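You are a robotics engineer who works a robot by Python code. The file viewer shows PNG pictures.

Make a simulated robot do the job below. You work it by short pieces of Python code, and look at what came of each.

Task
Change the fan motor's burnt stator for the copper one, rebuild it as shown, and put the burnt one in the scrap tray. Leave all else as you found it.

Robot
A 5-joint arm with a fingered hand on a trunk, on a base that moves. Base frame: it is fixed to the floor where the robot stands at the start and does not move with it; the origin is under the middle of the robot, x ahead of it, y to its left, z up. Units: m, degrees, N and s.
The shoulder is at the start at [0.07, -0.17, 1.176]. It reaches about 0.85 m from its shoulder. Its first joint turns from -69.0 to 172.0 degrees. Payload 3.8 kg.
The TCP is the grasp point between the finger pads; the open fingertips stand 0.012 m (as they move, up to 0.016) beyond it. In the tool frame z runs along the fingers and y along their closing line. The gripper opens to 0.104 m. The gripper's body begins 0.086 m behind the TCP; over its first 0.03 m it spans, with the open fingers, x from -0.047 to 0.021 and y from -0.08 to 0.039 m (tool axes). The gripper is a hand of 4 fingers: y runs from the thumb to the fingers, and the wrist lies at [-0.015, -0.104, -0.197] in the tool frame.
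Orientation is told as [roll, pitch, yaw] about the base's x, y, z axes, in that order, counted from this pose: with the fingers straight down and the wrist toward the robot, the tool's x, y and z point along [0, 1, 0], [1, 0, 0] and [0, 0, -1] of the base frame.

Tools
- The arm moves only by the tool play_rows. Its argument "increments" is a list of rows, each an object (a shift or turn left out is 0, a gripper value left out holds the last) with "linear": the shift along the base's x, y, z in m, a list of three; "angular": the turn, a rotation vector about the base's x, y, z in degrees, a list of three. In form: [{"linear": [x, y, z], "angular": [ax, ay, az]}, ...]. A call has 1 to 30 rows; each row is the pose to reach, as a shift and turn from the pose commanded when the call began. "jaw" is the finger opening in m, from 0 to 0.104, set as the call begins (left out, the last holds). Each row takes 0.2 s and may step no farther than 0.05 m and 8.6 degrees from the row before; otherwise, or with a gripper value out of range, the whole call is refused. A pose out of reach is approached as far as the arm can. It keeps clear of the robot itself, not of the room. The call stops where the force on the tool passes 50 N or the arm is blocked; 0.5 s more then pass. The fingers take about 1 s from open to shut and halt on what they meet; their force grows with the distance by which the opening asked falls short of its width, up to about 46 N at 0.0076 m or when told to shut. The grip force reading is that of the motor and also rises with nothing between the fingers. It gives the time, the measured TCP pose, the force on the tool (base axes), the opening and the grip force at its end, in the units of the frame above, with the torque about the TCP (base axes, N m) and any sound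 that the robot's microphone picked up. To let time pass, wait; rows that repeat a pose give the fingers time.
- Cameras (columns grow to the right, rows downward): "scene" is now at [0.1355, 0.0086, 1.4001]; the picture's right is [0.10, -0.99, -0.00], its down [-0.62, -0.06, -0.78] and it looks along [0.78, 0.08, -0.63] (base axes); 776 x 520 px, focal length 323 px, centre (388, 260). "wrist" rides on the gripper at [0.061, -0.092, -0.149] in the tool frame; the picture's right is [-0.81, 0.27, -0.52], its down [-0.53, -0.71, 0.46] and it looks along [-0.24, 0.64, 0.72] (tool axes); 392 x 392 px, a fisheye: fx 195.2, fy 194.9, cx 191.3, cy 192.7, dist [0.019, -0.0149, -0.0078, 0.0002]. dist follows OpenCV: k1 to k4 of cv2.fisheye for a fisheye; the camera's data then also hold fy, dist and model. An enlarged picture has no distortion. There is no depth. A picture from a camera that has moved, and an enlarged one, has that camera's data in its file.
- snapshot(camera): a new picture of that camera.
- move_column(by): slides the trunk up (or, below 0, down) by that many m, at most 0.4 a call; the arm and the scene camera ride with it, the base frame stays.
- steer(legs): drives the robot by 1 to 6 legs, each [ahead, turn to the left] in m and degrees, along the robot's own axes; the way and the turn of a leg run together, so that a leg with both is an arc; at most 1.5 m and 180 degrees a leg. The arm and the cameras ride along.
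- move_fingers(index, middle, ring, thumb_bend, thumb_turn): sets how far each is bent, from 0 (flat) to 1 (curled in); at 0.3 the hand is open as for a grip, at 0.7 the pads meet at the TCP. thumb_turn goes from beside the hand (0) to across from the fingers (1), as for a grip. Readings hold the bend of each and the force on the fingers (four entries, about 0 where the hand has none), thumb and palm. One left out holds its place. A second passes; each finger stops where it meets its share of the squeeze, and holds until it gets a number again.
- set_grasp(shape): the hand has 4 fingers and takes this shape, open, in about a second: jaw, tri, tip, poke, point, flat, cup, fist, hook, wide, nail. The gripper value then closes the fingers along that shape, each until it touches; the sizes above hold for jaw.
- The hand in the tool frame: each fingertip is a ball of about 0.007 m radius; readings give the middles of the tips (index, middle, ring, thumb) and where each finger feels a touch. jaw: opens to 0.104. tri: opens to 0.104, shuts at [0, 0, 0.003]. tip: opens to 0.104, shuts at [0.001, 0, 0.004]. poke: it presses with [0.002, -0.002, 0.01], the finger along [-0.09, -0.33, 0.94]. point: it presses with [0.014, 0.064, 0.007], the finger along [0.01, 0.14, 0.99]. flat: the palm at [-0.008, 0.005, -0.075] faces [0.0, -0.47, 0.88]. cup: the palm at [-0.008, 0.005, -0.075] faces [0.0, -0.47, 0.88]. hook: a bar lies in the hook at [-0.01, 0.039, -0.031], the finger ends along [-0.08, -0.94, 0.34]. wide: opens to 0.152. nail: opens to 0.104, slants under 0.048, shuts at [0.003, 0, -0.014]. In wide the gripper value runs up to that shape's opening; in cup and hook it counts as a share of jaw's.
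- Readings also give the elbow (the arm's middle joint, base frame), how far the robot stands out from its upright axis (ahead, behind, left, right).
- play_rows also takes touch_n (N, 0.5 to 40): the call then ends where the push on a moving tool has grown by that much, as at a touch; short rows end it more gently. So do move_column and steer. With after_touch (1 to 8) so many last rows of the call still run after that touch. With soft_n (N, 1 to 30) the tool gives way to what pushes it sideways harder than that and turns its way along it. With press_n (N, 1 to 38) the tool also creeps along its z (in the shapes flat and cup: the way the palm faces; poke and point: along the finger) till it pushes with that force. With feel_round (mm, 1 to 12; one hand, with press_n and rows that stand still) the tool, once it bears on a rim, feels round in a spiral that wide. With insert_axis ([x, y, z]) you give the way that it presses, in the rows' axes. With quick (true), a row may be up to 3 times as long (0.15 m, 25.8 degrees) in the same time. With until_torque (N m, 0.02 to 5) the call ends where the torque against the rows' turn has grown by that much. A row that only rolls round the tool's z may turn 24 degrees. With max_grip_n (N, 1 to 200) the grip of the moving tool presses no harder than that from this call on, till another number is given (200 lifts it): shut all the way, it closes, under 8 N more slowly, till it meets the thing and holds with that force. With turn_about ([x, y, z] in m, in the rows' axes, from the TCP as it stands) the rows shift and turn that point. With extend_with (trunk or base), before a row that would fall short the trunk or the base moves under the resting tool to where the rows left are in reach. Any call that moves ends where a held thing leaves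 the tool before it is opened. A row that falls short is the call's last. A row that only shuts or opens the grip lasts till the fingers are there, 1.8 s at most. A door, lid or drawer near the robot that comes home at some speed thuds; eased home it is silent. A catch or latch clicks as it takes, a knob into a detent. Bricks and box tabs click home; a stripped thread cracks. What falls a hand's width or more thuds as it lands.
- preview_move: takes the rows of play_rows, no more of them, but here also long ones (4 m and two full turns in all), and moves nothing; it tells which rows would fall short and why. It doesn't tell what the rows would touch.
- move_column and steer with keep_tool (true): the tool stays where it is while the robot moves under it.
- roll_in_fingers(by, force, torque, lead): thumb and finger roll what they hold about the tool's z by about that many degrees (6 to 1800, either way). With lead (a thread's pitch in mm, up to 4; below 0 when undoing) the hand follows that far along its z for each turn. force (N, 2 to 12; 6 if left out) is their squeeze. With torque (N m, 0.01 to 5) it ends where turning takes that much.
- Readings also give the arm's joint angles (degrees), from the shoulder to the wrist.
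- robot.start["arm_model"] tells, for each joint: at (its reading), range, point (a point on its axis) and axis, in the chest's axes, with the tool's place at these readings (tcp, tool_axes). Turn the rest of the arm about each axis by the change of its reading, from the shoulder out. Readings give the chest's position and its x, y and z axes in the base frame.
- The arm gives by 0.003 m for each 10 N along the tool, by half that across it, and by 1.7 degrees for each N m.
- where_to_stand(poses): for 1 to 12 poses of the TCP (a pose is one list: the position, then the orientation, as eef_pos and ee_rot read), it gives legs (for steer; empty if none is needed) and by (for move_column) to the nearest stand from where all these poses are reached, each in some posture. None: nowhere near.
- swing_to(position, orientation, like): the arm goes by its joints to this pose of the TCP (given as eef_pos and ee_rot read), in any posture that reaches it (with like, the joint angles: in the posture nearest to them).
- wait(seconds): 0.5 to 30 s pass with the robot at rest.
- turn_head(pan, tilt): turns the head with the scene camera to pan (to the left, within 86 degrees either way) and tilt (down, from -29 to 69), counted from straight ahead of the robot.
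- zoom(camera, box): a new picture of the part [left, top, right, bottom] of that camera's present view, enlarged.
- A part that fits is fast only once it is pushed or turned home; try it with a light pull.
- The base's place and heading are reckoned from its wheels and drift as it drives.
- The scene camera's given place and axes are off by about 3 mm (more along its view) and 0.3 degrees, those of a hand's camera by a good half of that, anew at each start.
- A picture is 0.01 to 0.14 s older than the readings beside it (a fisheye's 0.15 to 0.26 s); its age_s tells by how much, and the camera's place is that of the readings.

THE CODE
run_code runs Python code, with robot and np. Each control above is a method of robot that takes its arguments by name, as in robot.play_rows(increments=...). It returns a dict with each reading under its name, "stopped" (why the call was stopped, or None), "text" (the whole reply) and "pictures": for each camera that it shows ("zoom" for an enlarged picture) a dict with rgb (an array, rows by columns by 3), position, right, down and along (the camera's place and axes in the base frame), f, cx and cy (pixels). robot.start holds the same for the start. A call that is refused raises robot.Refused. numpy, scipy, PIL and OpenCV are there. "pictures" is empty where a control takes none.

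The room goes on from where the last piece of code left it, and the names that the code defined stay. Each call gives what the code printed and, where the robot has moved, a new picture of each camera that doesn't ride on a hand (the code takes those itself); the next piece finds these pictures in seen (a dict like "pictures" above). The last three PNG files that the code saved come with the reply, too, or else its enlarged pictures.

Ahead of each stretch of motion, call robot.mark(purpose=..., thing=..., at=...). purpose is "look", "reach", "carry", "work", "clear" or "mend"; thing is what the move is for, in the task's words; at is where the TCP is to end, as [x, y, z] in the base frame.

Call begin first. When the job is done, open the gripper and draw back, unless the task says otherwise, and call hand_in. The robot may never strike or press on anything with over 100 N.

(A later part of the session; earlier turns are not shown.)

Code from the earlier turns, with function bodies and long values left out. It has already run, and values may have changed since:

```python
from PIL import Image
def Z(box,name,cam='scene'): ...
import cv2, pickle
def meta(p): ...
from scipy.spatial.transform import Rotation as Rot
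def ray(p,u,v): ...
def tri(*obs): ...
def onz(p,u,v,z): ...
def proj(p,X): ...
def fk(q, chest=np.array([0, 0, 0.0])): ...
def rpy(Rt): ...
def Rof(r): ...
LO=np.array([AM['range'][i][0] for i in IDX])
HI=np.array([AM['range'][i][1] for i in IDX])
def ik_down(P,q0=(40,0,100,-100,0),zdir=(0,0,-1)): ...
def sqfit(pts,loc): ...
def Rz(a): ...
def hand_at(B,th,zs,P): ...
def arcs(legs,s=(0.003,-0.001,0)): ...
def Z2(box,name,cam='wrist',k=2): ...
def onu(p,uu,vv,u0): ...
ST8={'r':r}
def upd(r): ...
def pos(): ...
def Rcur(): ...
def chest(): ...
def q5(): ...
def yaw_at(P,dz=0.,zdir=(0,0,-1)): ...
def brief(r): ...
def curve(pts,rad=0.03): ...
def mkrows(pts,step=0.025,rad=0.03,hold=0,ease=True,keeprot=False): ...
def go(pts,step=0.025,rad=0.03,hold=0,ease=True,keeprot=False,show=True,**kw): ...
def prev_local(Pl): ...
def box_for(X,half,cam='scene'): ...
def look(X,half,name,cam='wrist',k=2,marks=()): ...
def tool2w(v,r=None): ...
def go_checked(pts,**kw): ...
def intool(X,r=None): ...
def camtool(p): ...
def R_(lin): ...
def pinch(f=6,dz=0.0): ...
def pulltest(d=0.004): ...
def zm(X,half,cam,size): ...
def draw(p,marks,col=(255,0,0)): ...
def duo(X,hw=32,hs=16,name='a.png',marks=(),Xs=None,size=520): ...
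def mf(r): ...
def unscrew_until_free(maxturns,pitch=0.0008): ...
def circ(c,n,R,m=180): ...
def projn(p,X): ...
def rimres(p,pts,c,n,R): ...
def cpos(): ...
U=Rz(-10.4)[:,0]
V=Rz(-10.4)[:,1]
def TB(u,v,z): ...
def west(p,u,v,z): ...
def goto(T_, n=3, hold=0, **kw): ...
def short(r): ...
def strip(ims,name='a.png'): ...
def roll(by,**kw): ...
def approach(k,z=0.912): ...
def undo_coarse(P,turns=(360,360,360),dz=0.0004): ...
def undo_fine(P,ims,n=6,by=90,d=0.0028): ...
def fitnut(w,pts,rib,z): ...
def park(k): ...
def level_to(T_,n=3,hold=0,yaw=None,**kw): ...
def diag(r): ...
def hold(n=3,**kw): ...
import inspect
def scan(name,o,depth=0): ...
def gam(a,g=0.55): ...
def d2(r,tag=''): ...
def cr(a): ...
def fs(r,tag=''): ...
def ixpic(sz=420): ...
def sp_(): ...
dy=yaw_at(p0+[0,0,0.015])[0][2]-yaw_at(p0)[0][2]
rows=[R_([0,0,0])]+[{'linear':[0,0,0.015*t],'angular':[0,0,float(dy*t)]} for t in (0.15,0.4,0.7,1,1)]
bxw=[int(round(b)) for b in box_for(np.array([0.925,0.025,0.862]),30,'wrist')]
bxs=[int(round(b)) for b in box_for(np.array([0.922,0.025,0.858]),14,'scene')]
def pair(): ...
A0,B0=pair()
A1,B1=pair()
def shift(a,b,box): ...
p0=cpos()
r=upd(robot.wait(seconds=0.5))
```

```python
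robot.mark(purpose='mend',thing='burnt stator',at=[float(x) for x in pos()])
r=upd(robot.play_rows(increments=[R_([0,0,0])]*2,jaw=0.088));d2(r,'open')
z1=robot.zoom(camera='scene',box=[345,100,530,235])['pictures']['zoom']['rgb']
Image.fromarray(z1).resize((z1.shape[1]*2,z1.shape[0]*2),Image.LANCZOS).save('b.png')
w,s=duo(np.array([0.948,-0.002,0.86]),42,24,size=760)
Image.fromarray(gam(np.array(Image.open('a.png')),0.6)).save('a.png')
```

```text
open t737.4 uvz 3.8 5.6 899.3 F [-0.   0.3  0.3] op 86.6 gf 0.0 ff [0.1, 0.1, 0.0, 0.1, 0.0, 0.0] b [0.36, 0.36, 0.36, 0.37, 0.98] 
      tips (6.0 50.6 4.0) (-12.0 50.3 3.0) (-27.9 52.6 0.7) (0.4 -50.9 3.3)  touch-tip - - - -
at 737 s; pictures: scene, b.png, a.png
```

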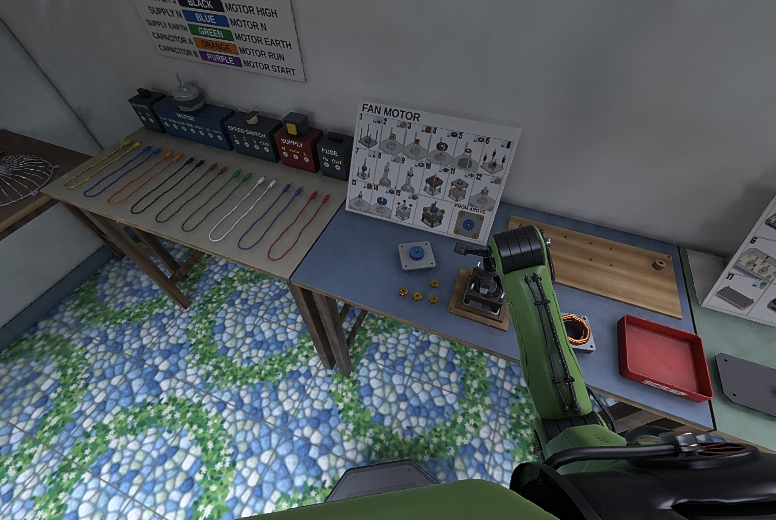

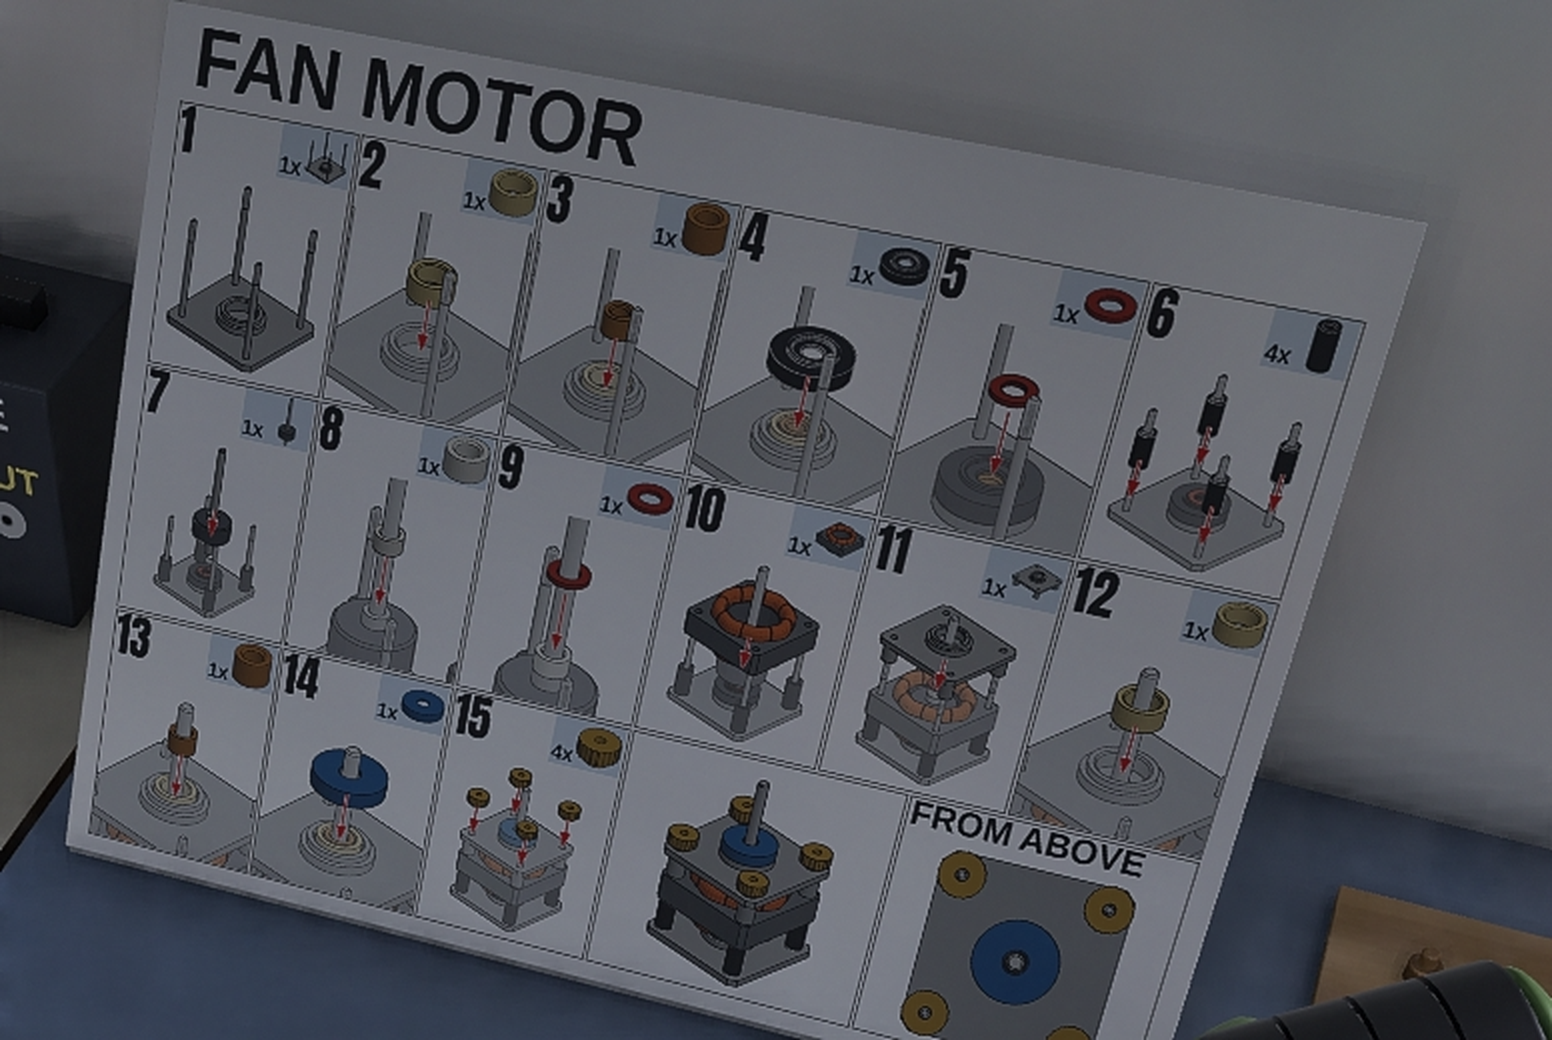

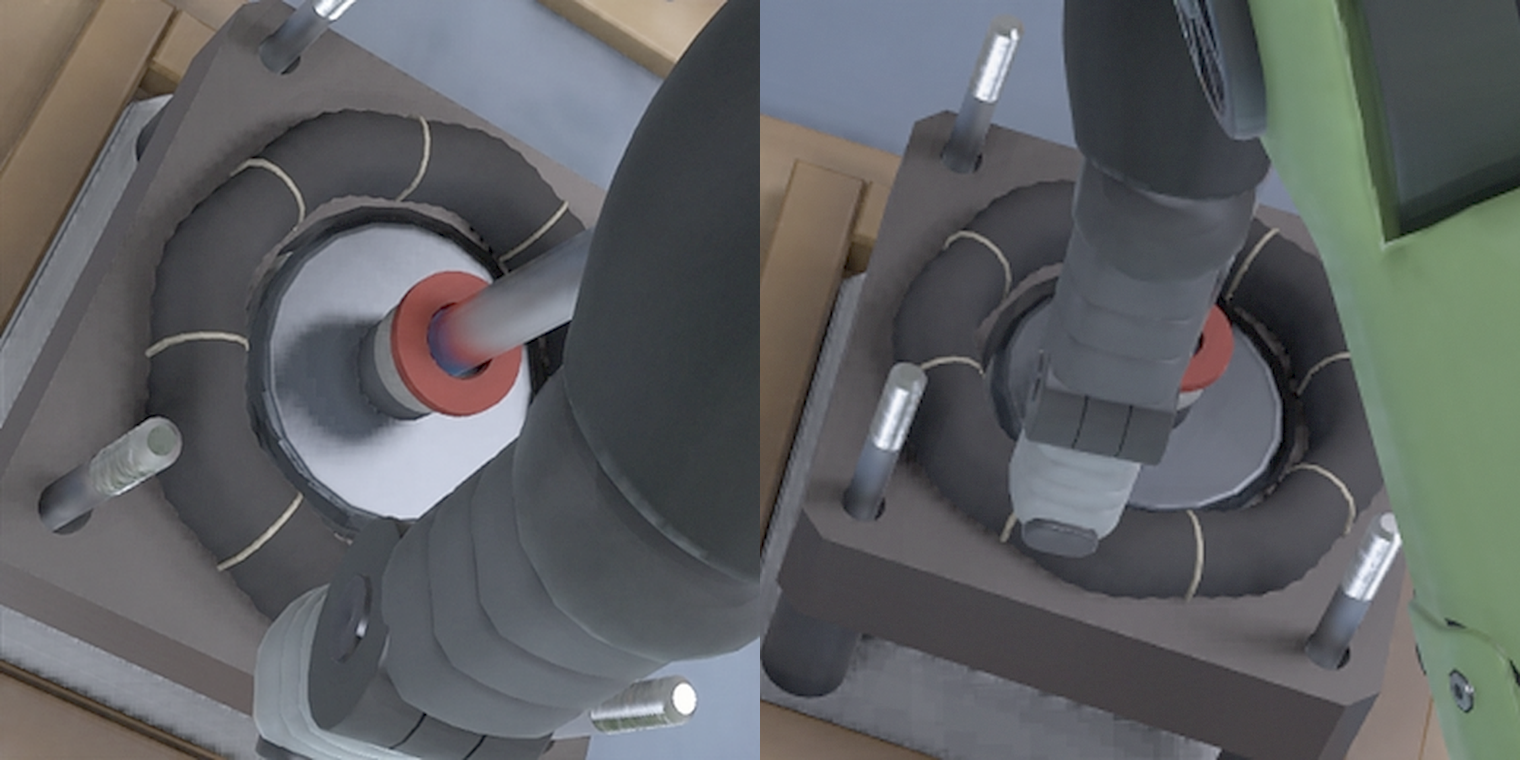

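```python
p0=cpos()
robot.mark(purpose='reach',thing='burnt stator',at=[float(p0[0]),float(p0[1]),0.849])
r=upd(robot.move_column(by=float(0.848-p0[2]),touch_n=6));d2(r,'col');print(r['ee_rot'],r['chest position'])
if r['eef_pos'][2]<0.853:
    r=upd(robot.play_rows(increments=[R_([0,0,0])]*2,jaw=0.0,max_grip_n=20));d2(r,'shut');print(r['force'],r['wrist_torque'])
    for i in range(2):
        r=upd(robot.wait(seconds=0.5));d2(r,'w');print(r['force'],r['wrist_torque'])
w,s=duo(np.array([0.948,-0.002,0.865]),60,30,size=700)
Image.fromarray(gam(np.array(Image.open('a.png')),0.6)).save('a.png')
```

```text
col t741.3 uvz 4.5 7.4 850.1 F [-0.1 -0.6  4.3] op 86.5 gf 0.1 ff [0.0, 0.0, 0.0, 0.0, 0.0, 3.9] b [0.36, 0.36, 0.36, 0.37, 0.98] 
      tips (6.0 50.6 4.0) (-12.0 50.3 3.0) (-27.9 52.6 0.7) (-0.1 -53.8 2.0)  touch-tip - - - -
[0.2, -0.3, -11.0] [0.3797, 0.1103, 1.2173]
shut t742.8 uvz 4.5 8.0 848.2 F [-0.3 -0.7  3.4] op 76.7 gf 0.1 ff [0.0, 0.0, 0.0, 0.0, 0.0, 1.2] b [0.43, 0.43, 0.43, 0.37, 0.98] 
      tips (6.1 42.0 3.2) (-10.8 41.7 3.9) (-27.9 41.5 -0.2) (-0.1 -54.8 2.0)  touch-tip - - - -
[2.1, -0.7, 3.0] [0.05, 0.07, -0.02]
w t743.3 uvz 4.4 7.9 848.1 F [1.7 0.  2.6] op 77.0 gf 10.3 ff [0.0, 0.0, 0.0, 0.0, 0.1, 1.5] b [0.44, 0.42, 0.43, 0.37, 0.98] 
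      tips (6.7 42.5 3.4) (-10.7 43.0 3.6) (-27.9 41.5 -0.2) (-0.1 -54.8 2.0)  touch-tip - - - -
[1.7, -0.8, 1.8] [0.01, 0.05, -0.01]
w t743.8 uvz 4.2 7.5 848.1 F [ 0.6 -0.3  3.1] op 76.6 gf 13.3 ff [0.0, 0.1, 0.1, 0.0, 0.1, 1.7] b [0.43, 0.43, 0.43, 0.38, 0.98] 
      tips (6.4 42.6 4.1) (-10.7 41.7 3.9) (-27.9 41.5 -0.2) (0.5 -53.1 2.2)  touch-tip - - - -
[1.3, -0.7, 2.7] [0.0, 0.0, 0.11]
at 744 s; pictures: scene, a.png
```

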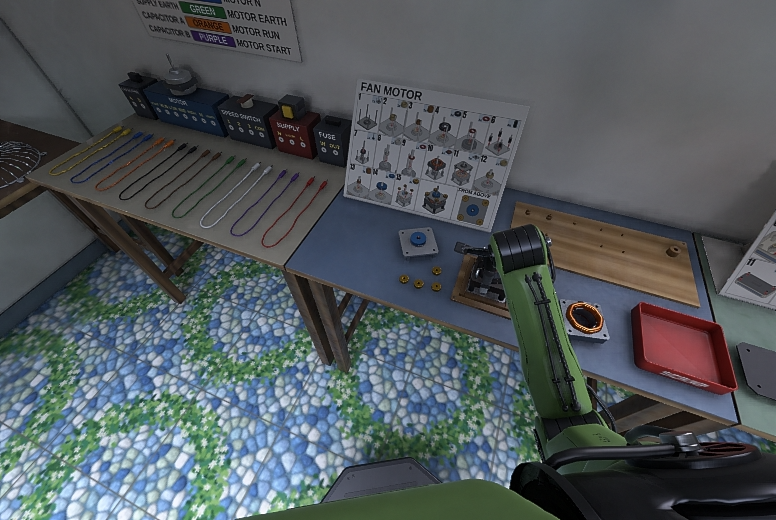

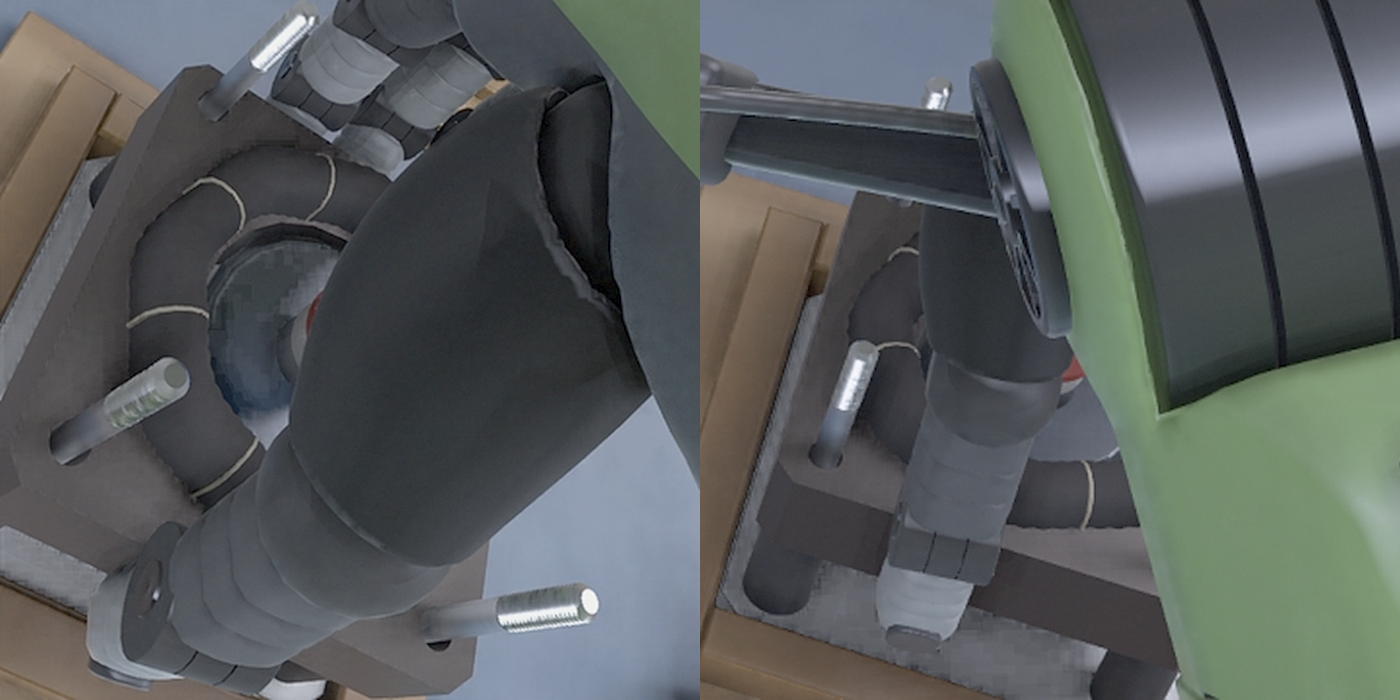

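```python
robot.mark(purpose='carry',thing='burnt stator',at=[0.954,0.004,0.858])
bxs=[int(round(b)) for b in box_for(np.array([0.922,0.02,0.858]),16,'scene')]
ims=[robot.zoom(camera='scene',box=bxs)['pictures']['zoom']['rgb'][:,128:648]]
for i in range(2):
    r=upd(robot.play_rows(increments=[R_([0,0,0.0015]),R_([0,0,0.003]),R_([0,0,0.003]),R_([0,0,0.003])]));d2(r,'up%d'%i);print(r['force'],r['wrist_torque'])
    ims.append(robot.zoom(camera='scene',box=bxs)['pictures']['zoom']['rgb'][:,128:648])
    if r['stopped']: break
Image.fromarray(gam(np.hstack(ims),0.55)).save('a.png')
```

```text
up0 t745.1 uvz 5.7 6.5 851.0 F [-0.  -0.3  0.6] op 71.6 gf 4.1 ff [0.0, 0.0, 0.0, 0.0, 0.0, 0.1] b [0.46, 0.46, 0.46, 0.4, 0.98] 
      tips (5.9 38.1 4.0) (-11.6 38.8 4.0) (-27.9 38.9 0.0) (0.7 -48.0 2.9)  touch-tip - - - -
[-1.5, -1.0, 2.8] [-0.03, -0.13, 0.05]
up1 t746.4 uvz 4.5 5.6 855.1 F [ 1.3 -0.5  3.1] op 69.6 gf 20.4 ff [7.7, 2.6, 0.2, 0.0, 15.8, 0.2] b [0.47, 0.46, 0.46, 0.41, 0.99] 
      tips (6.6 37.8 2.9) (-11.0 37.8 4.4) (-27.9 38.9 0.0) (0.7 -48.0 2.9)  touch-tip (-0.4 -1.8 0.5) (0.3 -1.8 -0.7) (-0.1 -3.0 0.0) (0.9 2.3 0.0)
[1.9, -2.0, 3.0] [-0.1, -0.37, 0.1]
at 747 s; pictures: scene, a.png
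```

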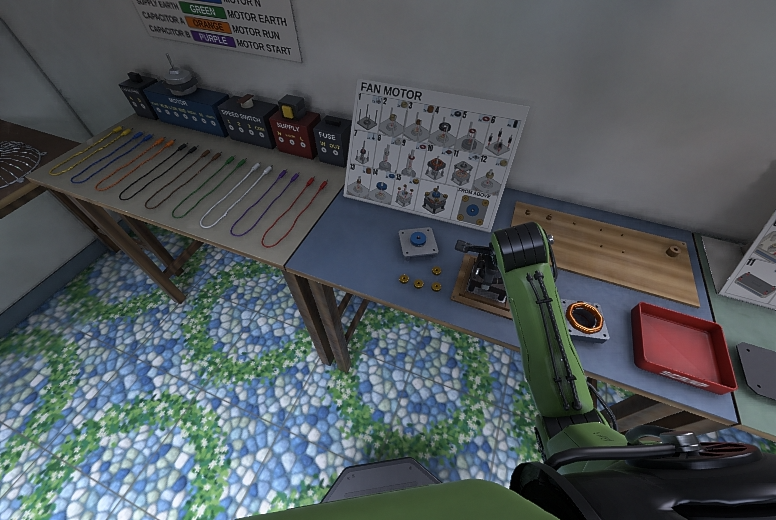

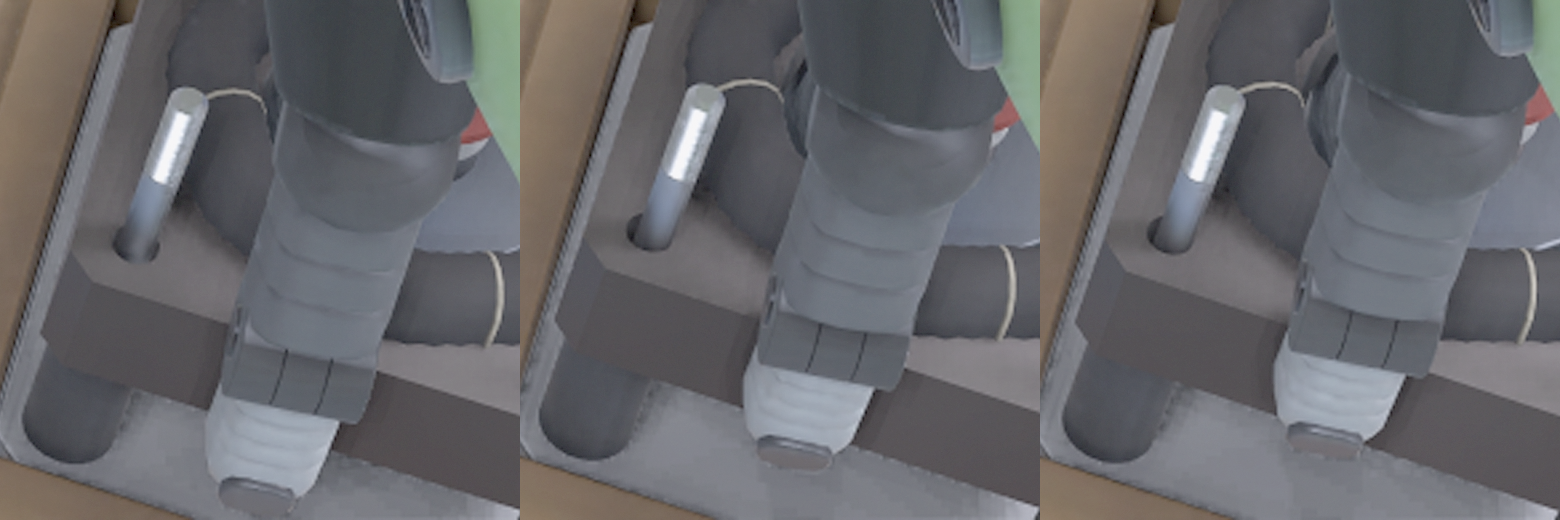

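```python
r=upd(robot.wait(seconds=0.5));d2(r,'w');print(r['force'],r['wrist_torque'])
bxw=[int(round(b)) for b in box_for(np.array([0.93,0.025,0.862]),40,'wrist')]
def wz(): return np.array(Image.fromarray(robot.zoom(camera='wrist',box=bxw)['pictures']['zoom']['rgb']).resize((520,520),Image.LANCZOS))
def sz(): return robot.zoom(camera='scene',box=bxs)['pictures']['zoom']['rgb'][:,128:648]
A0,B0=wz(),sz()
r=upd(robot.play_rows(increments=[R_([0,0,z]) for z in (0.002,0.004,0.005,0.005,0.005)]));d2(r,'up');print(r['force'],r['wrist_torque'])
A1,B1=wz(),sz()
Image.fromarray(gam(np.vstack([np.hstack([A0,B0]),np.hstack([A1,B1])]),0.55)).save('a.png')
```

```text
w t751.4 uvz 4.5 6.1 855.6 F [ 0.4 -1.1  4.5] op 69.1 gf 20.2 ff [7.8, 2.7, 0.4, 0.0, 15.6, 0.2] b [0.47, 0.46, 0.46, 0.41, 0.99] 
      tips (6.6 37.8 2.9) (-11.0 37.8 4.4) (-27.9 38.9 0.0) (0.2 -48.2 2.5)  touch-tip (-0.6 -2.3 0.3) (-0.1 -1.9 -0.6) (-0.3 -3.1 -0.3) (-0.5 2.4 1.2)
[1.9, -2.2, 4.5] [-0.14, -0.44, 0.08]
up t755.1 uvz 3.5 5.5 861.2 F [-0.2 -0.4  3.4] op 70.1 gf 20.2 ff [0.0, 0.1, 0.0, 0.1, 0.0, 0.0] b [0.46, 0.46, 0.48, 0.41, 0.99] 
      tips (5.7 37.8 3.8) (-10.5 39.5 3.6) (-26.7 36.6 -1.3) (-0.4 -47.3 3.4)  touch-tip - - - -
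[0.2, -3.3, 9.6] [-0.53, -0.82, 0.02]
at 757 s; pictures: scene, a.png
```

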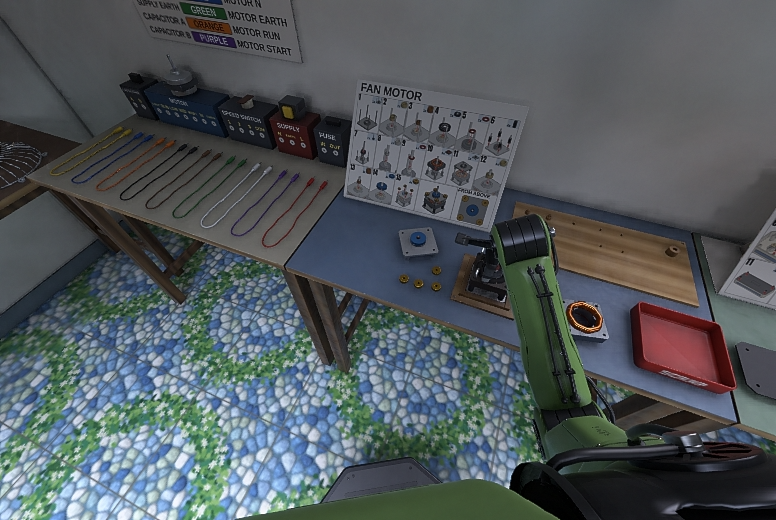

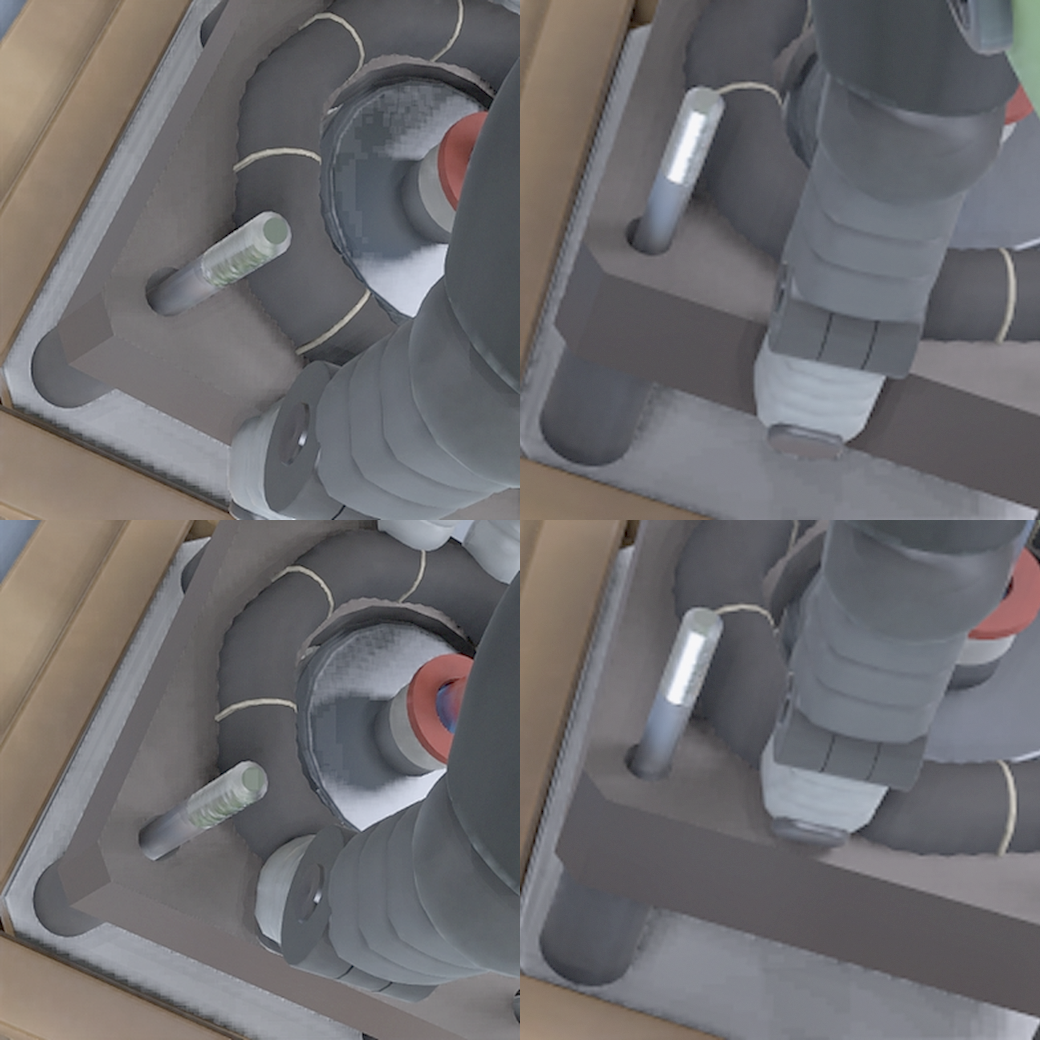

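```python
r=upd(robot.wait(seconds=0.5));d2(r,'w');print(r['force'],r['wrist_torque'])
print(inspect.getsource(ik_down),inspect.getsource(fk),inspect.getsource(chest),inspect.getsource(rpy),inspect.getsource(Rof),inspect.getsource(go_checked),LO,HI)
w,s=duo(np.array([0.948,-0.002,0.865]),60,30,size=700)
Image.fromarray(gam(np.array(Image.open('a.png')),0.6)).save('a.png')
```

```text
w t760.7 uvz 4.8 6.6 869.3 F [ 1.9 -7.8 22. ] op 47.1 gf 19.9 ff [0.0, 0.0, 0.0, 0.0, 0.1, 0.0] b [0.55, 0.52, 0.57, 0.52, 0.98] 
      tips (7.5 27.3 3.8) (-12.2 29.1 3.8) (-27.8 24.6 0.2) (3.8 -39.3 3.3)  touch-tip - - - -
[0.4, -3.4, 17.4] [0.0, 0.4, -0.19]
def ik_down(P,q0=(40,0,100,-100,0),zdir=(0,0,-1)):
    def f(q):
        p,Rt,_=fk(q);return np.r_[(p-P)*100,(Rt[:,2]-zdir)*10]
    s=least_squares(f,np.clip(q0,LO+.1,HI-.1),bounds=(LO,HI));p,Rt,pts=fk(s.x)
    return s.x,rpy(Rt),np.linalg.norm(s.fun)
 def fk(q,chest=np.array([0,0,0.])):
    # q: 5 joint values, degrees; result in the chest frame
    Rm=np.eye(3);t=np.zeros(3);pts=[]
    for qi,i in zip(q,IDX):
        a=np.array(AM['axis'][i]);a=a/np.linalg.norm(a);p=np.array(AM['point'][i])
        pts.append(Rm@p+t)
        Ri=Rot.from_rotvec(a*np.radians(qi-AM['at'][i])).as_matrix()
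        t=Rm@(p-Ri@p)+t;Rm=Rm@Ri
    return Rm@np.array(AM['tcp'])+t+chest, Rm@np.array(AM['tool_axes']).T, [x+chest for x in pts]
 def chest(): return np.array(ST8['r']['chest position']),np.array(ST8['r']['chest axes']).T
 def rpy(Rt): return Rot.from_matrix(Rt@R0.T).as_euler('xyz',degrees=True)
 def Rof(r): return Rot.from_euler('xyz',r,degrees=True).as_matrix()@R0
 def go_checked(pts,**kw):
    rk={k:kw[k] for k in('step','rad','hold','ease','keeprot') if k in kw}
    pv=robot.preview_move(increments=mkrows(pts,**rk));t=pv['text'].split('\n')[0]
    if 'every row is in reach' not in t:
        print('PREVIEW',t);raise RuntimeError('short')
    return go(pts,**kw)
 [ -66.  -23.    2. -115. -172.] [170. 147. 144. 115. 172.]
at 763 s; pictures: scene, a.png
```

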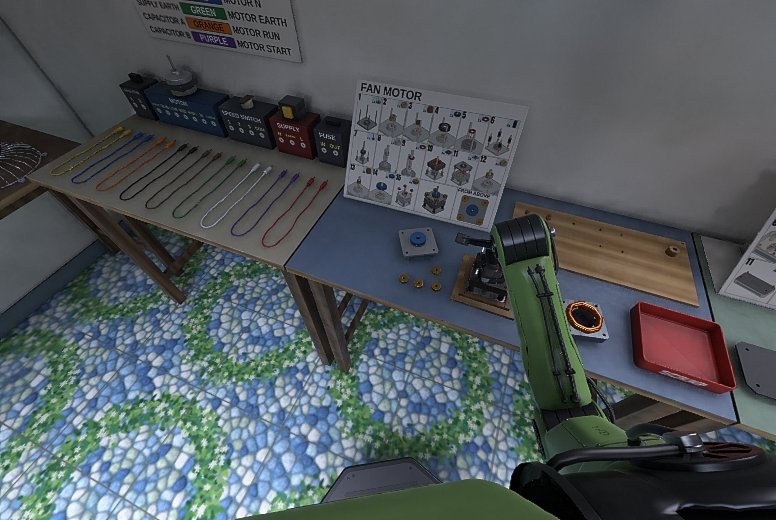

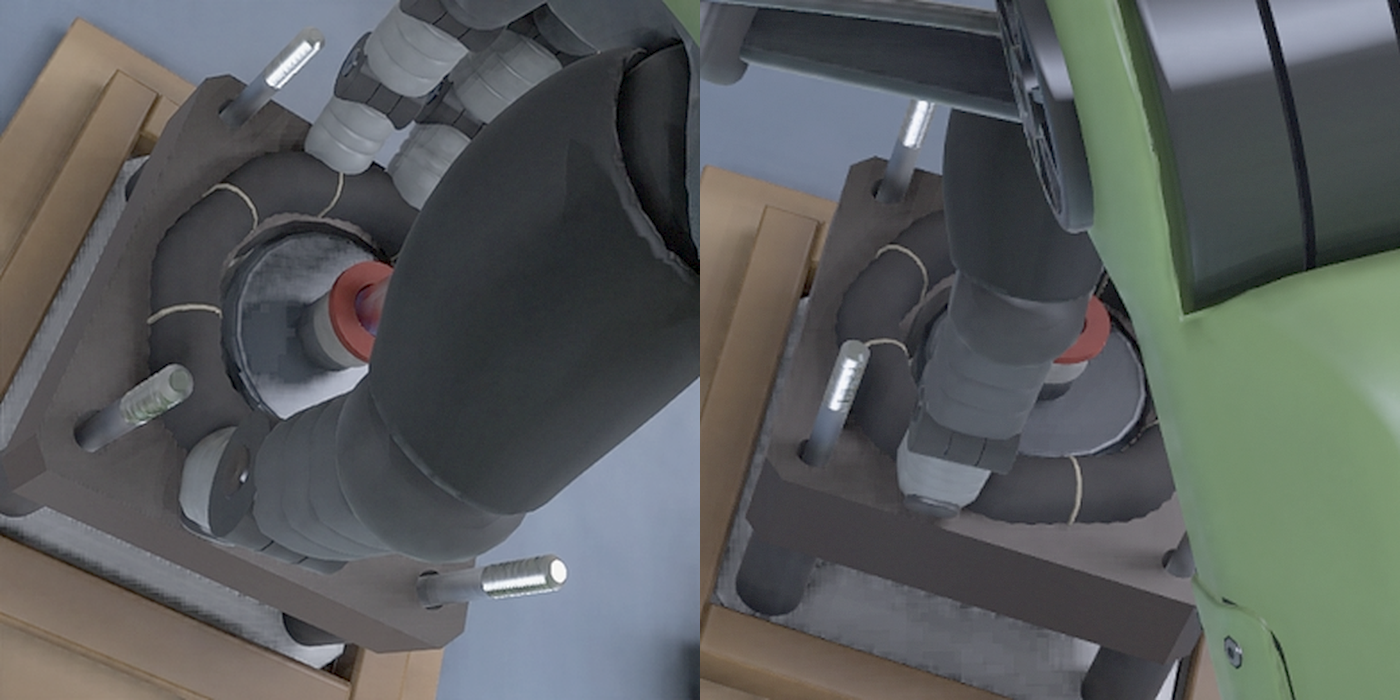

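```python
robot.mark(purpose='mend',thing='burnt stator',at=[0.953,0.004,0.90])
r=upd(robot.play_rows(increments=[R_([0,0,z]) for z in (0.008,0.018,0.03,0.038,0.04)],jaw=0.088,max_grip_n=200));d2(r,'clear')
if r['stopped']:
    r=goto(np.array([0.953,0.004,0.90]),n=3,jaw=0.088);d2(r,'clear2')
r=upd(robot.wait(seconds=0.5));d2(r,'w')
w,s=duo(np.array([0.948,-0.002,0.86]),48,28,size=700)
Image.fromarray(gam(np.array(Image.open('a.png')),0.6)).save('a.png')
```

```text
clear t764.9 uvz 4.7 9.6 888.7 F [-0.2 -0.6 -0.2] op 88.5 gf 0.0 ff [0.0, 0.1, 0.0, 0.0, 0.1, 0.1] b [0.36, 0.36, 0.36, 0.36, 0.98] 
      tips (5.9 50.8 3.2) (-11.6 50.9 3.8) (-28.2 52.2 0.1) (0.3 -53.1 2.9)  touch-tip - - - -
w t765.4 uvz 5.0 9.4 888.6 F [ 0.  -0.1  0. ] op 88.5 gf 0.0 ff [0.1, 0.1, 0.1, 0.1, 0.1, 0.1] b [0.36, 0.36, 0.36, 0.36, 0.98] 
      tips (5.9 50.8 3.2) (-11.6 50.9 3.8) (-28.2 52.2 0.1) (0.3 -52.7 2.8)  touch-tip - - - -
at 765 s; pictures: scene, a.png
```

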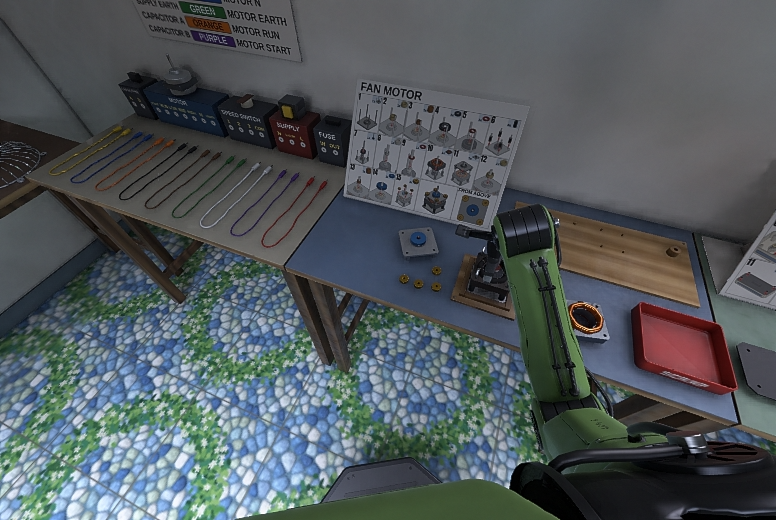

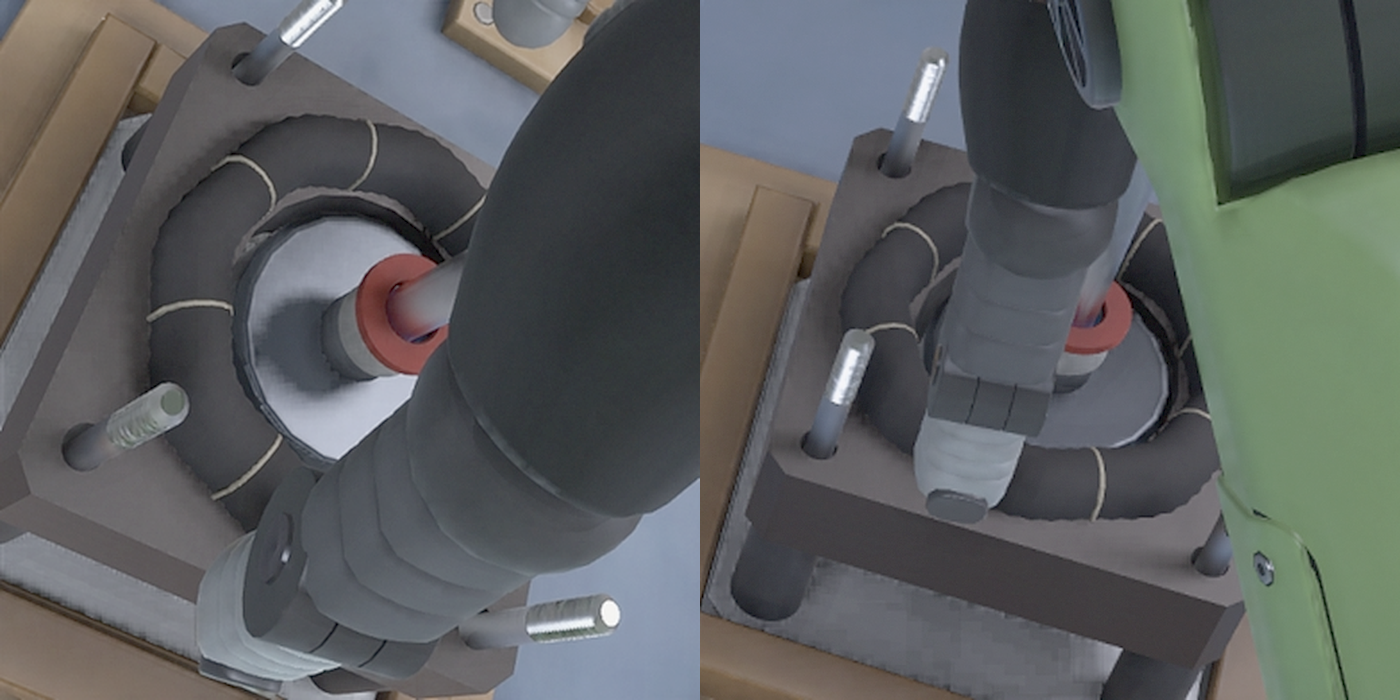

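```python
Zw=np.array([0,0,1.])
def zd(r,p): 
    r,p=np.radians([r,p]);return np.sin(p)*U+np.cos(p)*(np.sin(r)*V-np.cos(r)*Zw)
def sol(B,th,zs,P,zdir,q0=(30,0,100,-90,10)):
    Rb=Rz(th);q,e,err=ik_down(Rb.T@(np.array(P)-[B[0],B[1],zs]),q0,Rb.T@zdir)
    p_,Rt,pts=fk(q);Rw=Rb@Rt;y=Rw[:,1]
    return q,Rw,np.degrees(np.arctan2(y[1],y[0])),err,[Rb@x+[B[0],B[1],zs] for x in pts]
B=np.array([0.3781,0.1087])
print(ST8['r']['chest position'],ST8['r']['robot x, y, heading'])
for r_ in (24,):
  for zs in (1.10,1.14,1.18,1.22,1.26):
    for th in (10,5,0,-5,-10,-15):
        q,Rw,yw,err,pts=sol(B,th,zs,TB(0,0.005,0.842),zd(r_,4))
        print(r_,zs,th,'yaw %.1f'%yw,q.round(0),'err %.2f'%err,'elbow',pts[2].round(3),'wrist',pts[3].round(3))
```

```text
[0.3807, 0.1099, 1.2164] [0.3781, 0.1086, 19.3]
24 1.1 10 yaw -38.2 [  26.    9.  121. -112.   56.] err 0.00 elbow [ 0.656 -0.07   0.811] wrist [ 0.831 -0.02   1.031]
24 1.1 5 yaw -29.9 [  26.    3.  119. -106.   43.] err 0.00 elbow [ 0.638 -0.055  0.808] wrist [ 0.823 -0.033  1.024]
24 1.1 0 yaw -23.6 [  26.   -4.  117. -101.   33.] err 0.00 elbow [ 0.625 -0.037  0.81 ] wrist [ 0.82  -0.044  1.019]
24 1.1 -5 yaw -18.5 [ 27. -11. 113. -98.  23.] err 0.00 elbow [ 0.616 -0.02   0.816] wrist [ 0.818 -0.053  1.014]
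24 1.1 -10 yaw -14.2 [ 27. -17. 110. -95.  14.] err 0.00 elbow [ 0.608 -0.004  0.825] wrist [ 0.817 -0.061  1.011]
24 1.1 -15 yaw -10.4 [ 28. -23. 106. -92.   6.] err 0.00 elbow [0.602 0.009 0.837] wrist [ 0.816 -0.068  1.008]
24 1.14 10 yaw -37.4 [  20.    9.  119. -104.   56.] err 0.00 elbow [ 0.628 -0.075  0.836] wrist [ 0.83  -0.021  1.03 ]
24 1.14 5 yaw -29.7 [ 21.   3. 117. -98.  44.] err 0.00 elbow [ 0.612 -0.057  0.834] wrist [ 0.823 -0.033  1.024]
24 1.14 0 yaw -23.9 [ 22.  -4. 114. -94.  33.] err 0.00 elbow [ 0.601 -0.037  0.836] wrist [ 0.82  -0.043  1.019]
24 1.14 -5 yaw -19.3 [ 23. -10. 111. -91.  23.] err 0.00 elbow [ 0.593 -0.019  0.843] wrist [ 0.818 -0.052  1.015]
24 1.14 -10 yaw -15.3 [ 23. -16. 107. -88.  14.] err 0.00 elbow [ 0.587 -0.002  0.852] wrist [ 0.817 -0.059  1.012]
24 1.14 -15 yaw -11.8 [ 24. -22. 103. -86.   6.] err 0.00 elbow [0.583 0.011 0.864] wrist [ 0.816 -0.065  1.009]
24 1.18 10 yaw -36.3 [ 16.   9. 116. -96.  56.] err 0.00 elbow [ 0.602 -0.078  0.865] wrist [ 0.829 -0.023  1.029]
24 1.18 5 yaw -29.4 [ 17.   3. 114. -91.  43.] err 0.00 elbow [ 0.588 -0.058  0.863] wrist [ 0.823 -0.034  1.023]
24 1.18 0 yaw -24.3 [ 18.  -4. 111. -87.  33.] err 0.00 elbow [ 0.579 -0.038  0.866] wrist [ 0.82  -0.043  1.019]
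24 1.18 -5 yaw -20.1 [ 19. -10. 107. -84.  23.] err 0.00 elbow [ 0.573 -0.019  0.873] wrist [ 0.818 -0.05   1.016]
24 1.18 -10 yaw -16.6 [ 20. -16. 104. -82.  14.] err 0.00 elbow [ 0.569 -0.002  0.883] wrist [ 0.817 -0.057  1.013]
24 1.18 -15 yaw -13.4 [ 20. -22. 100. -79.   6.] err 0.00 elbow [0.567 0.012 0.894] wrist [ 0.817 -0.062  1.01 ]
24 1.22 10 yaw -35.0 [ 12.   9. 112. -87.  55.] err 0.00 elbow [ 0.58  -0.08   0.897] wrist [ 0.828 -0.025  1.028]
24 1.22 5 yaw -29.1 [ 13.   2. 109. -83.  43.] err 0.00 elbow [ 0.569 -0.06   0.896] wrist [ 0.823 -0.034  1.023]
24 1.22 0 yaw -24.7 [ 15.  -4. 106. -80.  33.] err 0.00 elbow [ 0.562 -0.039  0.899] wrist [ 0.82  -0.042  1.019]
24 1.22 -5 yaw -21.0 [ 16. -10. 103. -77.  23.] err 0.00 elbow [ 0.557 -0.02   0.906] wrist [ 0.818 -0.049  1.016]
24 1.22 -10 yaw -17.9 [ 17. -15.  99. -75.  15.] err 0.00 elbow [ 0.555 -0.003  0.915] wrist [ 0.817 -0.054  1.014]
24 1.22 -15 yaw -15.2 [ 18. -21.  95. -73.   7.] err 0.00 elbow [0.554 0.01  0.927] wrist [ 0.817 -0.059  1.012]
24 1.26 10 yaw -33.7 [  9.   8. 107. -79.  54.] err 0.00 elbow [ 0.563 -0.081  0.932] wrist [ 0.826 -0.027  1.027]
24 1.26 5 yaw -28.8 [ 10.   2. 104. -75.  43.] err 0.00 elbow [ 0.554 -0.06   0.932] wrist [ 0.823 -0.035  1.023]
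24 1.26 0 yaw -25.1 [ 12.  -4. 101. -72.  33.] err 0.00 elbow [ 0.548 -0.04   0.935] wrist [ 0.82  -0.041  1.02 ]
24 1.26 -5 yaw -22.0 [ 14.  -9.  98. -70.  24.] err 0.00 elbow [ 0.545 -0.021  0.941] wrist [ 0.819 -0.047  1.017]
24 1.26 -10 yaw -19.3 [ 15. -15.  94. -68.  16.] err 0.00 elbow [ 0.544 -0.006  0.95 ] wrist [ 0.818 -0.052  1.015]
24 1.26 -15 yaw -17.0 [ 16. -20.  90. -66.   8.] err 0.00 elbow [0.544 0.007 0.961] wrist [ 0.817 -0.056  1.013]
at 765 s; pictures: none, as the robot has not moved
```

```python
from scipy.optimize import brentq
def q2lim(q1): return np.interp(q1,[10,21,29,36,50],[-8,-11,-13,-15,-18])
for p_ in (0,4):
  for zs in (1.02,1.06,1.10,1.14):
    for r_ in (18,20,22,24):
        P=TB(0,0.002,0.842)
        f=lambda th:(lambda q:q[1]-q2lim(q[0])-1.0)(sol(B,th,zs,P,zd(r_,p_))[0])
        try: th=brentq(f,-20,5)
        except Exception as e: print(p_,zs,r_,'none');continue
        q,Rw,yw,err,pts=sol(B,th,zs,P,zd(r_,p_))
        print('pitch',p_,'zs',zs,'roll',r_,'th %.1f yaw %.1f'%(th,yw),q.round(0),'err %.2f'%err,'elbow',pts[2].round(3))
```

```text
pitch 0 zs 1.02 roll 18 th -8.7 yaw -7.4 [  41.  -15.  109. -111.   11.] err 0.00 elbow [ 0.67  -0.018  0.793]
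pitch 0 zs 1.02 roll 20 th -8.9 yaw -10.2 [  41.  -15.  110. -111.   14.] err 0.00 elbow [ 0.669 -0.019  0.792]
pitch 0 zs 1.02 roll 22 th -9.0 yaw -12.8 [  41.  -15.  110. -111.   17.] err 0.00 elbow [ 0.668 -0.02   0.791]
pitch 0 zs 1.02 roll 24 th -9.1 yaw -15.5 [  41.  -15.  110. -112.   21.] err 0.00 elbow [ 0.667 -0.02   0.79 ]
pitch 0 zs 1.06 roll 18 th -7.8 yaw -8.5 [  36.  -14.  110. -106.   11.] err 0.00 elbow [ 0.649 -0.017  0.809]
pitch 0 zs 1.06 roll 20 th -7.9 yaw -11.2 [  35.  -14.  110. -106.   14.] err 0.00 elbow [ 0.648 -0.018  0.808]
pitch 0 zs 1.06 roll 22 th -8.0 yaw -13.9 [  35.  -14.  110. -106.   18.] err 0.00 elbow [ 0.647 -0.019  0.808]
pitch 0 zs 1.06 roll 24 th -8.1 yaw -16.5 [  35.  -14.  110. -107.   21.] err 0.00 elbow [ 0.646 -0.019  0.807]
pitch 0 zs 1.1 roll 18 th -6.7 yaw -9.9 [  30.  -12.  109. -101.   12.] err 0.00 elbow [ 0.628 -0.018  0.829]
pitch 0 zs 1.1 roll 20 th -6.8 yaw -12.7 [  30.  -12.  109. -101.   15.] err 0.00 elbow [ 0.627 -0.019  0.828]
pitch 0 zs 1.1 roll 22 th -7.0 yaw -15.3 [  30.  -12.  109. -101.   19.] err 0.00 elbow [ 0.626 -0.019  0.828]
pitch 0 zs 1.1 roll 24 th -7.1 yaw -18.0 [  30.  -12.  109. -101.   22.] err 0.00 elbow [ 0.626 -0.02   0.828]
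pitch 0 zs 1.14 roll 18 th -5.9 yaw -11.3 [ 26. -11. 108. -95.  13.] err 0.00 elbow [ 0.608 -0.019  0.853]
pitch 0 zs 1.14 roll 20 th -6.0 yaw -14.0 [ 26. -11. 108. -95.  16.] err 0.00 elbow [ 0.607 -0.02   0.853]
pitch 0 zs 1.14 roll 22 th -6.2 yaw -16.7 [ 26. -11. 108. -95.  20.] err 0.00 elbow [ 0.606 -0.02   0.852]
pitch 0 zs 1.14 roll 24 th -6.3 yaw -19.4 [ 26. -11. 108. -95.  23.] err 0.00 elbow [ 0.606 -0.021  0.852]
pitch 4 zs 1.02 roll 18 th -7.9 yaw -7.2 [  39.  -15.  113. -108.    9.] err 0.00 elbow [ 0.662 -0.015  0.782]
pitch 4 zs 1.02 roll 20 th -8.0 yaw -9.9 [  38.  -14.  113. -108.   12.] err 0.00 elbow [ 0.66  -0.016  0.78 ]
pitch 4 zs 1.02 roll 22 th -8.1 yaw -12.6 [  38.  -14.  114. -108.   16.] err 0.00 elbow [ 0.659 -0.017  0.779]
pitch 4 zs 1.02 roll 24 th -8.2 yaw -15.3 [  38.  -14.  114. -108.   19.] err 0.00 elbow [ 0.658 -0.018  0.779]
pitch 4 zs 1.06 roll 18 th -6.7 yaw -8.6 [  33.  -13.  113. -103.   10.] err 0.00 elbow [ 0.64  -0.015  0.798]
pitch 4 zs 1.06 roll 20 th -6.8 yaw -11.3 [  33.  -13.  114. -103.   13.] err 0.00 elbow [ 0.638 -0.016  0.797]
pitch 4 zs 1.06 roll 22 th -6.9 yaw -14.0 [  32.  -13.  114. -103.   17.] err 0.00 elbow [ 0.637 -0.017  0.797]
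pitch 4 zs 1.06 roll 24 th -7.1 yaw -16.7 [  32.  -13.  114. -103.   20.] err 0.00 elbow [ 0.636 -0.017  0.796]
pitch 4 zs 1.1 roll 18 th -5.7 yaw -10.1 [ 28. -12. 113. -97.  11.] err 0.00 elbow [ 0.617 -0.016  0.819]
pitch 4 zs 1.1 roll 20 th -5.8 yaw -12.8 [ 27. -12. 113. -97.  15.] err 0.00 elbow [ 0.616 -0.017  0.818]
pitch 4 zs 1.1 roll 22 th -5.9 yaw -15.5 [ 27. -12. 113. -97.  18.] err 0.00 elbow [ 0.615 -0.018  0.818]
pitch 4 zs 1.1 roll 24 th -6.1 yaw -18.2 [ 27. -12. 113. -97.  21.] err 0.00 elbow [ 0.614 -0.019  0.818]
pitch 4 zs 1.14 roll 18 th -4.9 yaw -11.5 [ 23. -10. 111. -91.  12.] err 0.00 elbow [ 0.595 -0.018  0.844]
pitch 4 zs 1.14 roll 20 th -5.0 yaw -14.2 [ 23. -10. 111. -91.  16.] err 0.00 elbow [ 0.594 -0.019  0.844]
pitch 4 zs 1.14 roll 22 th -5.2 yaw -16.9 [ 23. -10. 111. -91.  19.] err 0.00 elbow [ 0.593 -0.019  0.843]
pitch 4 zs 1.14 roll 24 th -5.3 yaw -19.6 [ 23. -10. 111. -91.  23.] err 0.00 elbow [ 0.593 -0.02   0.843]
at 765 s; pictures: none, as the robot has not moved
```

```python
def rows_to(Pt,Rt_,via=(),n=None,hold=0,step=0.03,rad=0.04,tstart=0.0):
    # flowing path to a full pose; the tool's z is blended and the yaw follows the arm
    p0=cpos();Rc=Rcur();out,s=curve([p0]+list(via)+[np.array(Pt)],rad)
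    c,Rch=chest()
    if n is None: n=max(2,int(np.ceil(s[-1]/step*1.3)))
    t=np.arange(1,n+1)/n;t=0.4*t+0.6*(3*t*t-2*t**3)
    rows=[];q=q5();info=[]
    for ti in t:
        P=np.array([np.interp(ti*s[-1],s,out[:,i]) for i in range(3)])
        a=np.clip((ti-tstart)/(1-tstart),0,1);zdir=(1-a)*Rc[:,2]+a*Rt_[:,2];zdir/=np.linalg.norm(zdir)
        q,e,err=ik_down(Rch.T@(P-c),q,Rch.T@zdir);Rw=Rch@fk(q)[1]
        info.append((P.round(3),q.round(0),round(err,2)))
        rows.append({'linear':[float(x) for x in P-p0],'angular':[float(x) for x in Rot.from_matrix(Rw@Rc.T).as_rotvec(degrees=True)]})
    return rows+[rows[-1]]*hold,info
THG=-7.2;ZSG=1.06
PG=TB(0.0,0.001,0.841)
q,Rw,yw,err,pts=sol(B,THG,ZSG,PG,zd(20,2));print(q,yw,err)
c,Rch=chest();p_,Rt_,_=fk(q);Pt=c+Rch@p_;Rt_=Rch@Rt_;print(Pt,rpy(Rt_))
rows,info=rows_to(Pt,Rt_,via=[np.array([0.951,0.008,0.975])],tstart=0.25)
for i in info: print(i)
print(robot.preview_move(increments=rows)['text'])
```

```text
[  33.8431  -13.0888  111.9703 -104.732    14.1522] -11.620089359824409 1.8499998271808612e-06
[0.9396 0.267  0.9974] [20.0335 -1.6847 14.9696]
(array([0.954, 0.006, 0.9  ]), array([  16.,   20.,  120., -104.,   31.]), np.float64(0.0))
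(array([0.953, 0.006, 0.916]), array([  18.,   20.,  121., -107.,   31.]), np.float64(0.0))
(array([0.952, 0.007, 0.936]), array([  21.,   20.,  122., -111.,   31.]), np.float64(0.0))
(array([0.951, 0.012, 0.958]), array([  24.,   19.,  124., -115.,   29.]), np.float64(0.05))
(array([0.95 , 0.031, 0.975]), array([  26.,   17.,  125., -115.,   25.]), np.float64(0.46))
(array([0.949, 0.058, 0.979]), array([  27.,   13.,  125., -115.,   22.]), np.float64(0.49))
(array([0.948, 0.087, 0.982]), array([  29.,    9.,  124., -115.,   21.]), np.float64(0.39))
(array([0.946, 0.115, 0.984]), array([  30.,    5.,  122., -115.,   19.]), np.float64(0.22))
(array([0.945, 0.144, 0.987]), array([  32.,    1.,  120., -115.,   19.]), np.float64(0.0))
(array([0.944, 0.171, 0.989]), array([  32.,   -2.,  119., -113.,   17.]), np.float64(0.0))
(array([0.943, 0.197, 0.991]), array([  33.,   -5.,  117., -111.,   16.]), np.float64(0.0))
(array([0.942, 0.22 , 0.993]), array([  33.,   -8.,  116., -109.,   16.]), np.float64(0.0))
(array([0.941, 0.24 , 0.995]), array([  33.,  -10.,  114., -107.,   15.]), np.float64(0.0))
(array([0.94 , 0.256, 0.996]), array([  34.,  -12.,  113., -106.,   14.]), np.float64(0.0))
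(array([0.94 , 0.267, 0.997]), array([  34.,  -13.,  112., -105.,   14.]), np.float64(0.0))
every row is in reach
fingertips at the last pose, as now bent (base frame): [[0.987, 0.288, 0.997], [0.992, 0.272, 0.991], [0.997, 0.256, 0.989], [0.89, 0.255, 0.993]]
at 765 s; pictures: scene
```

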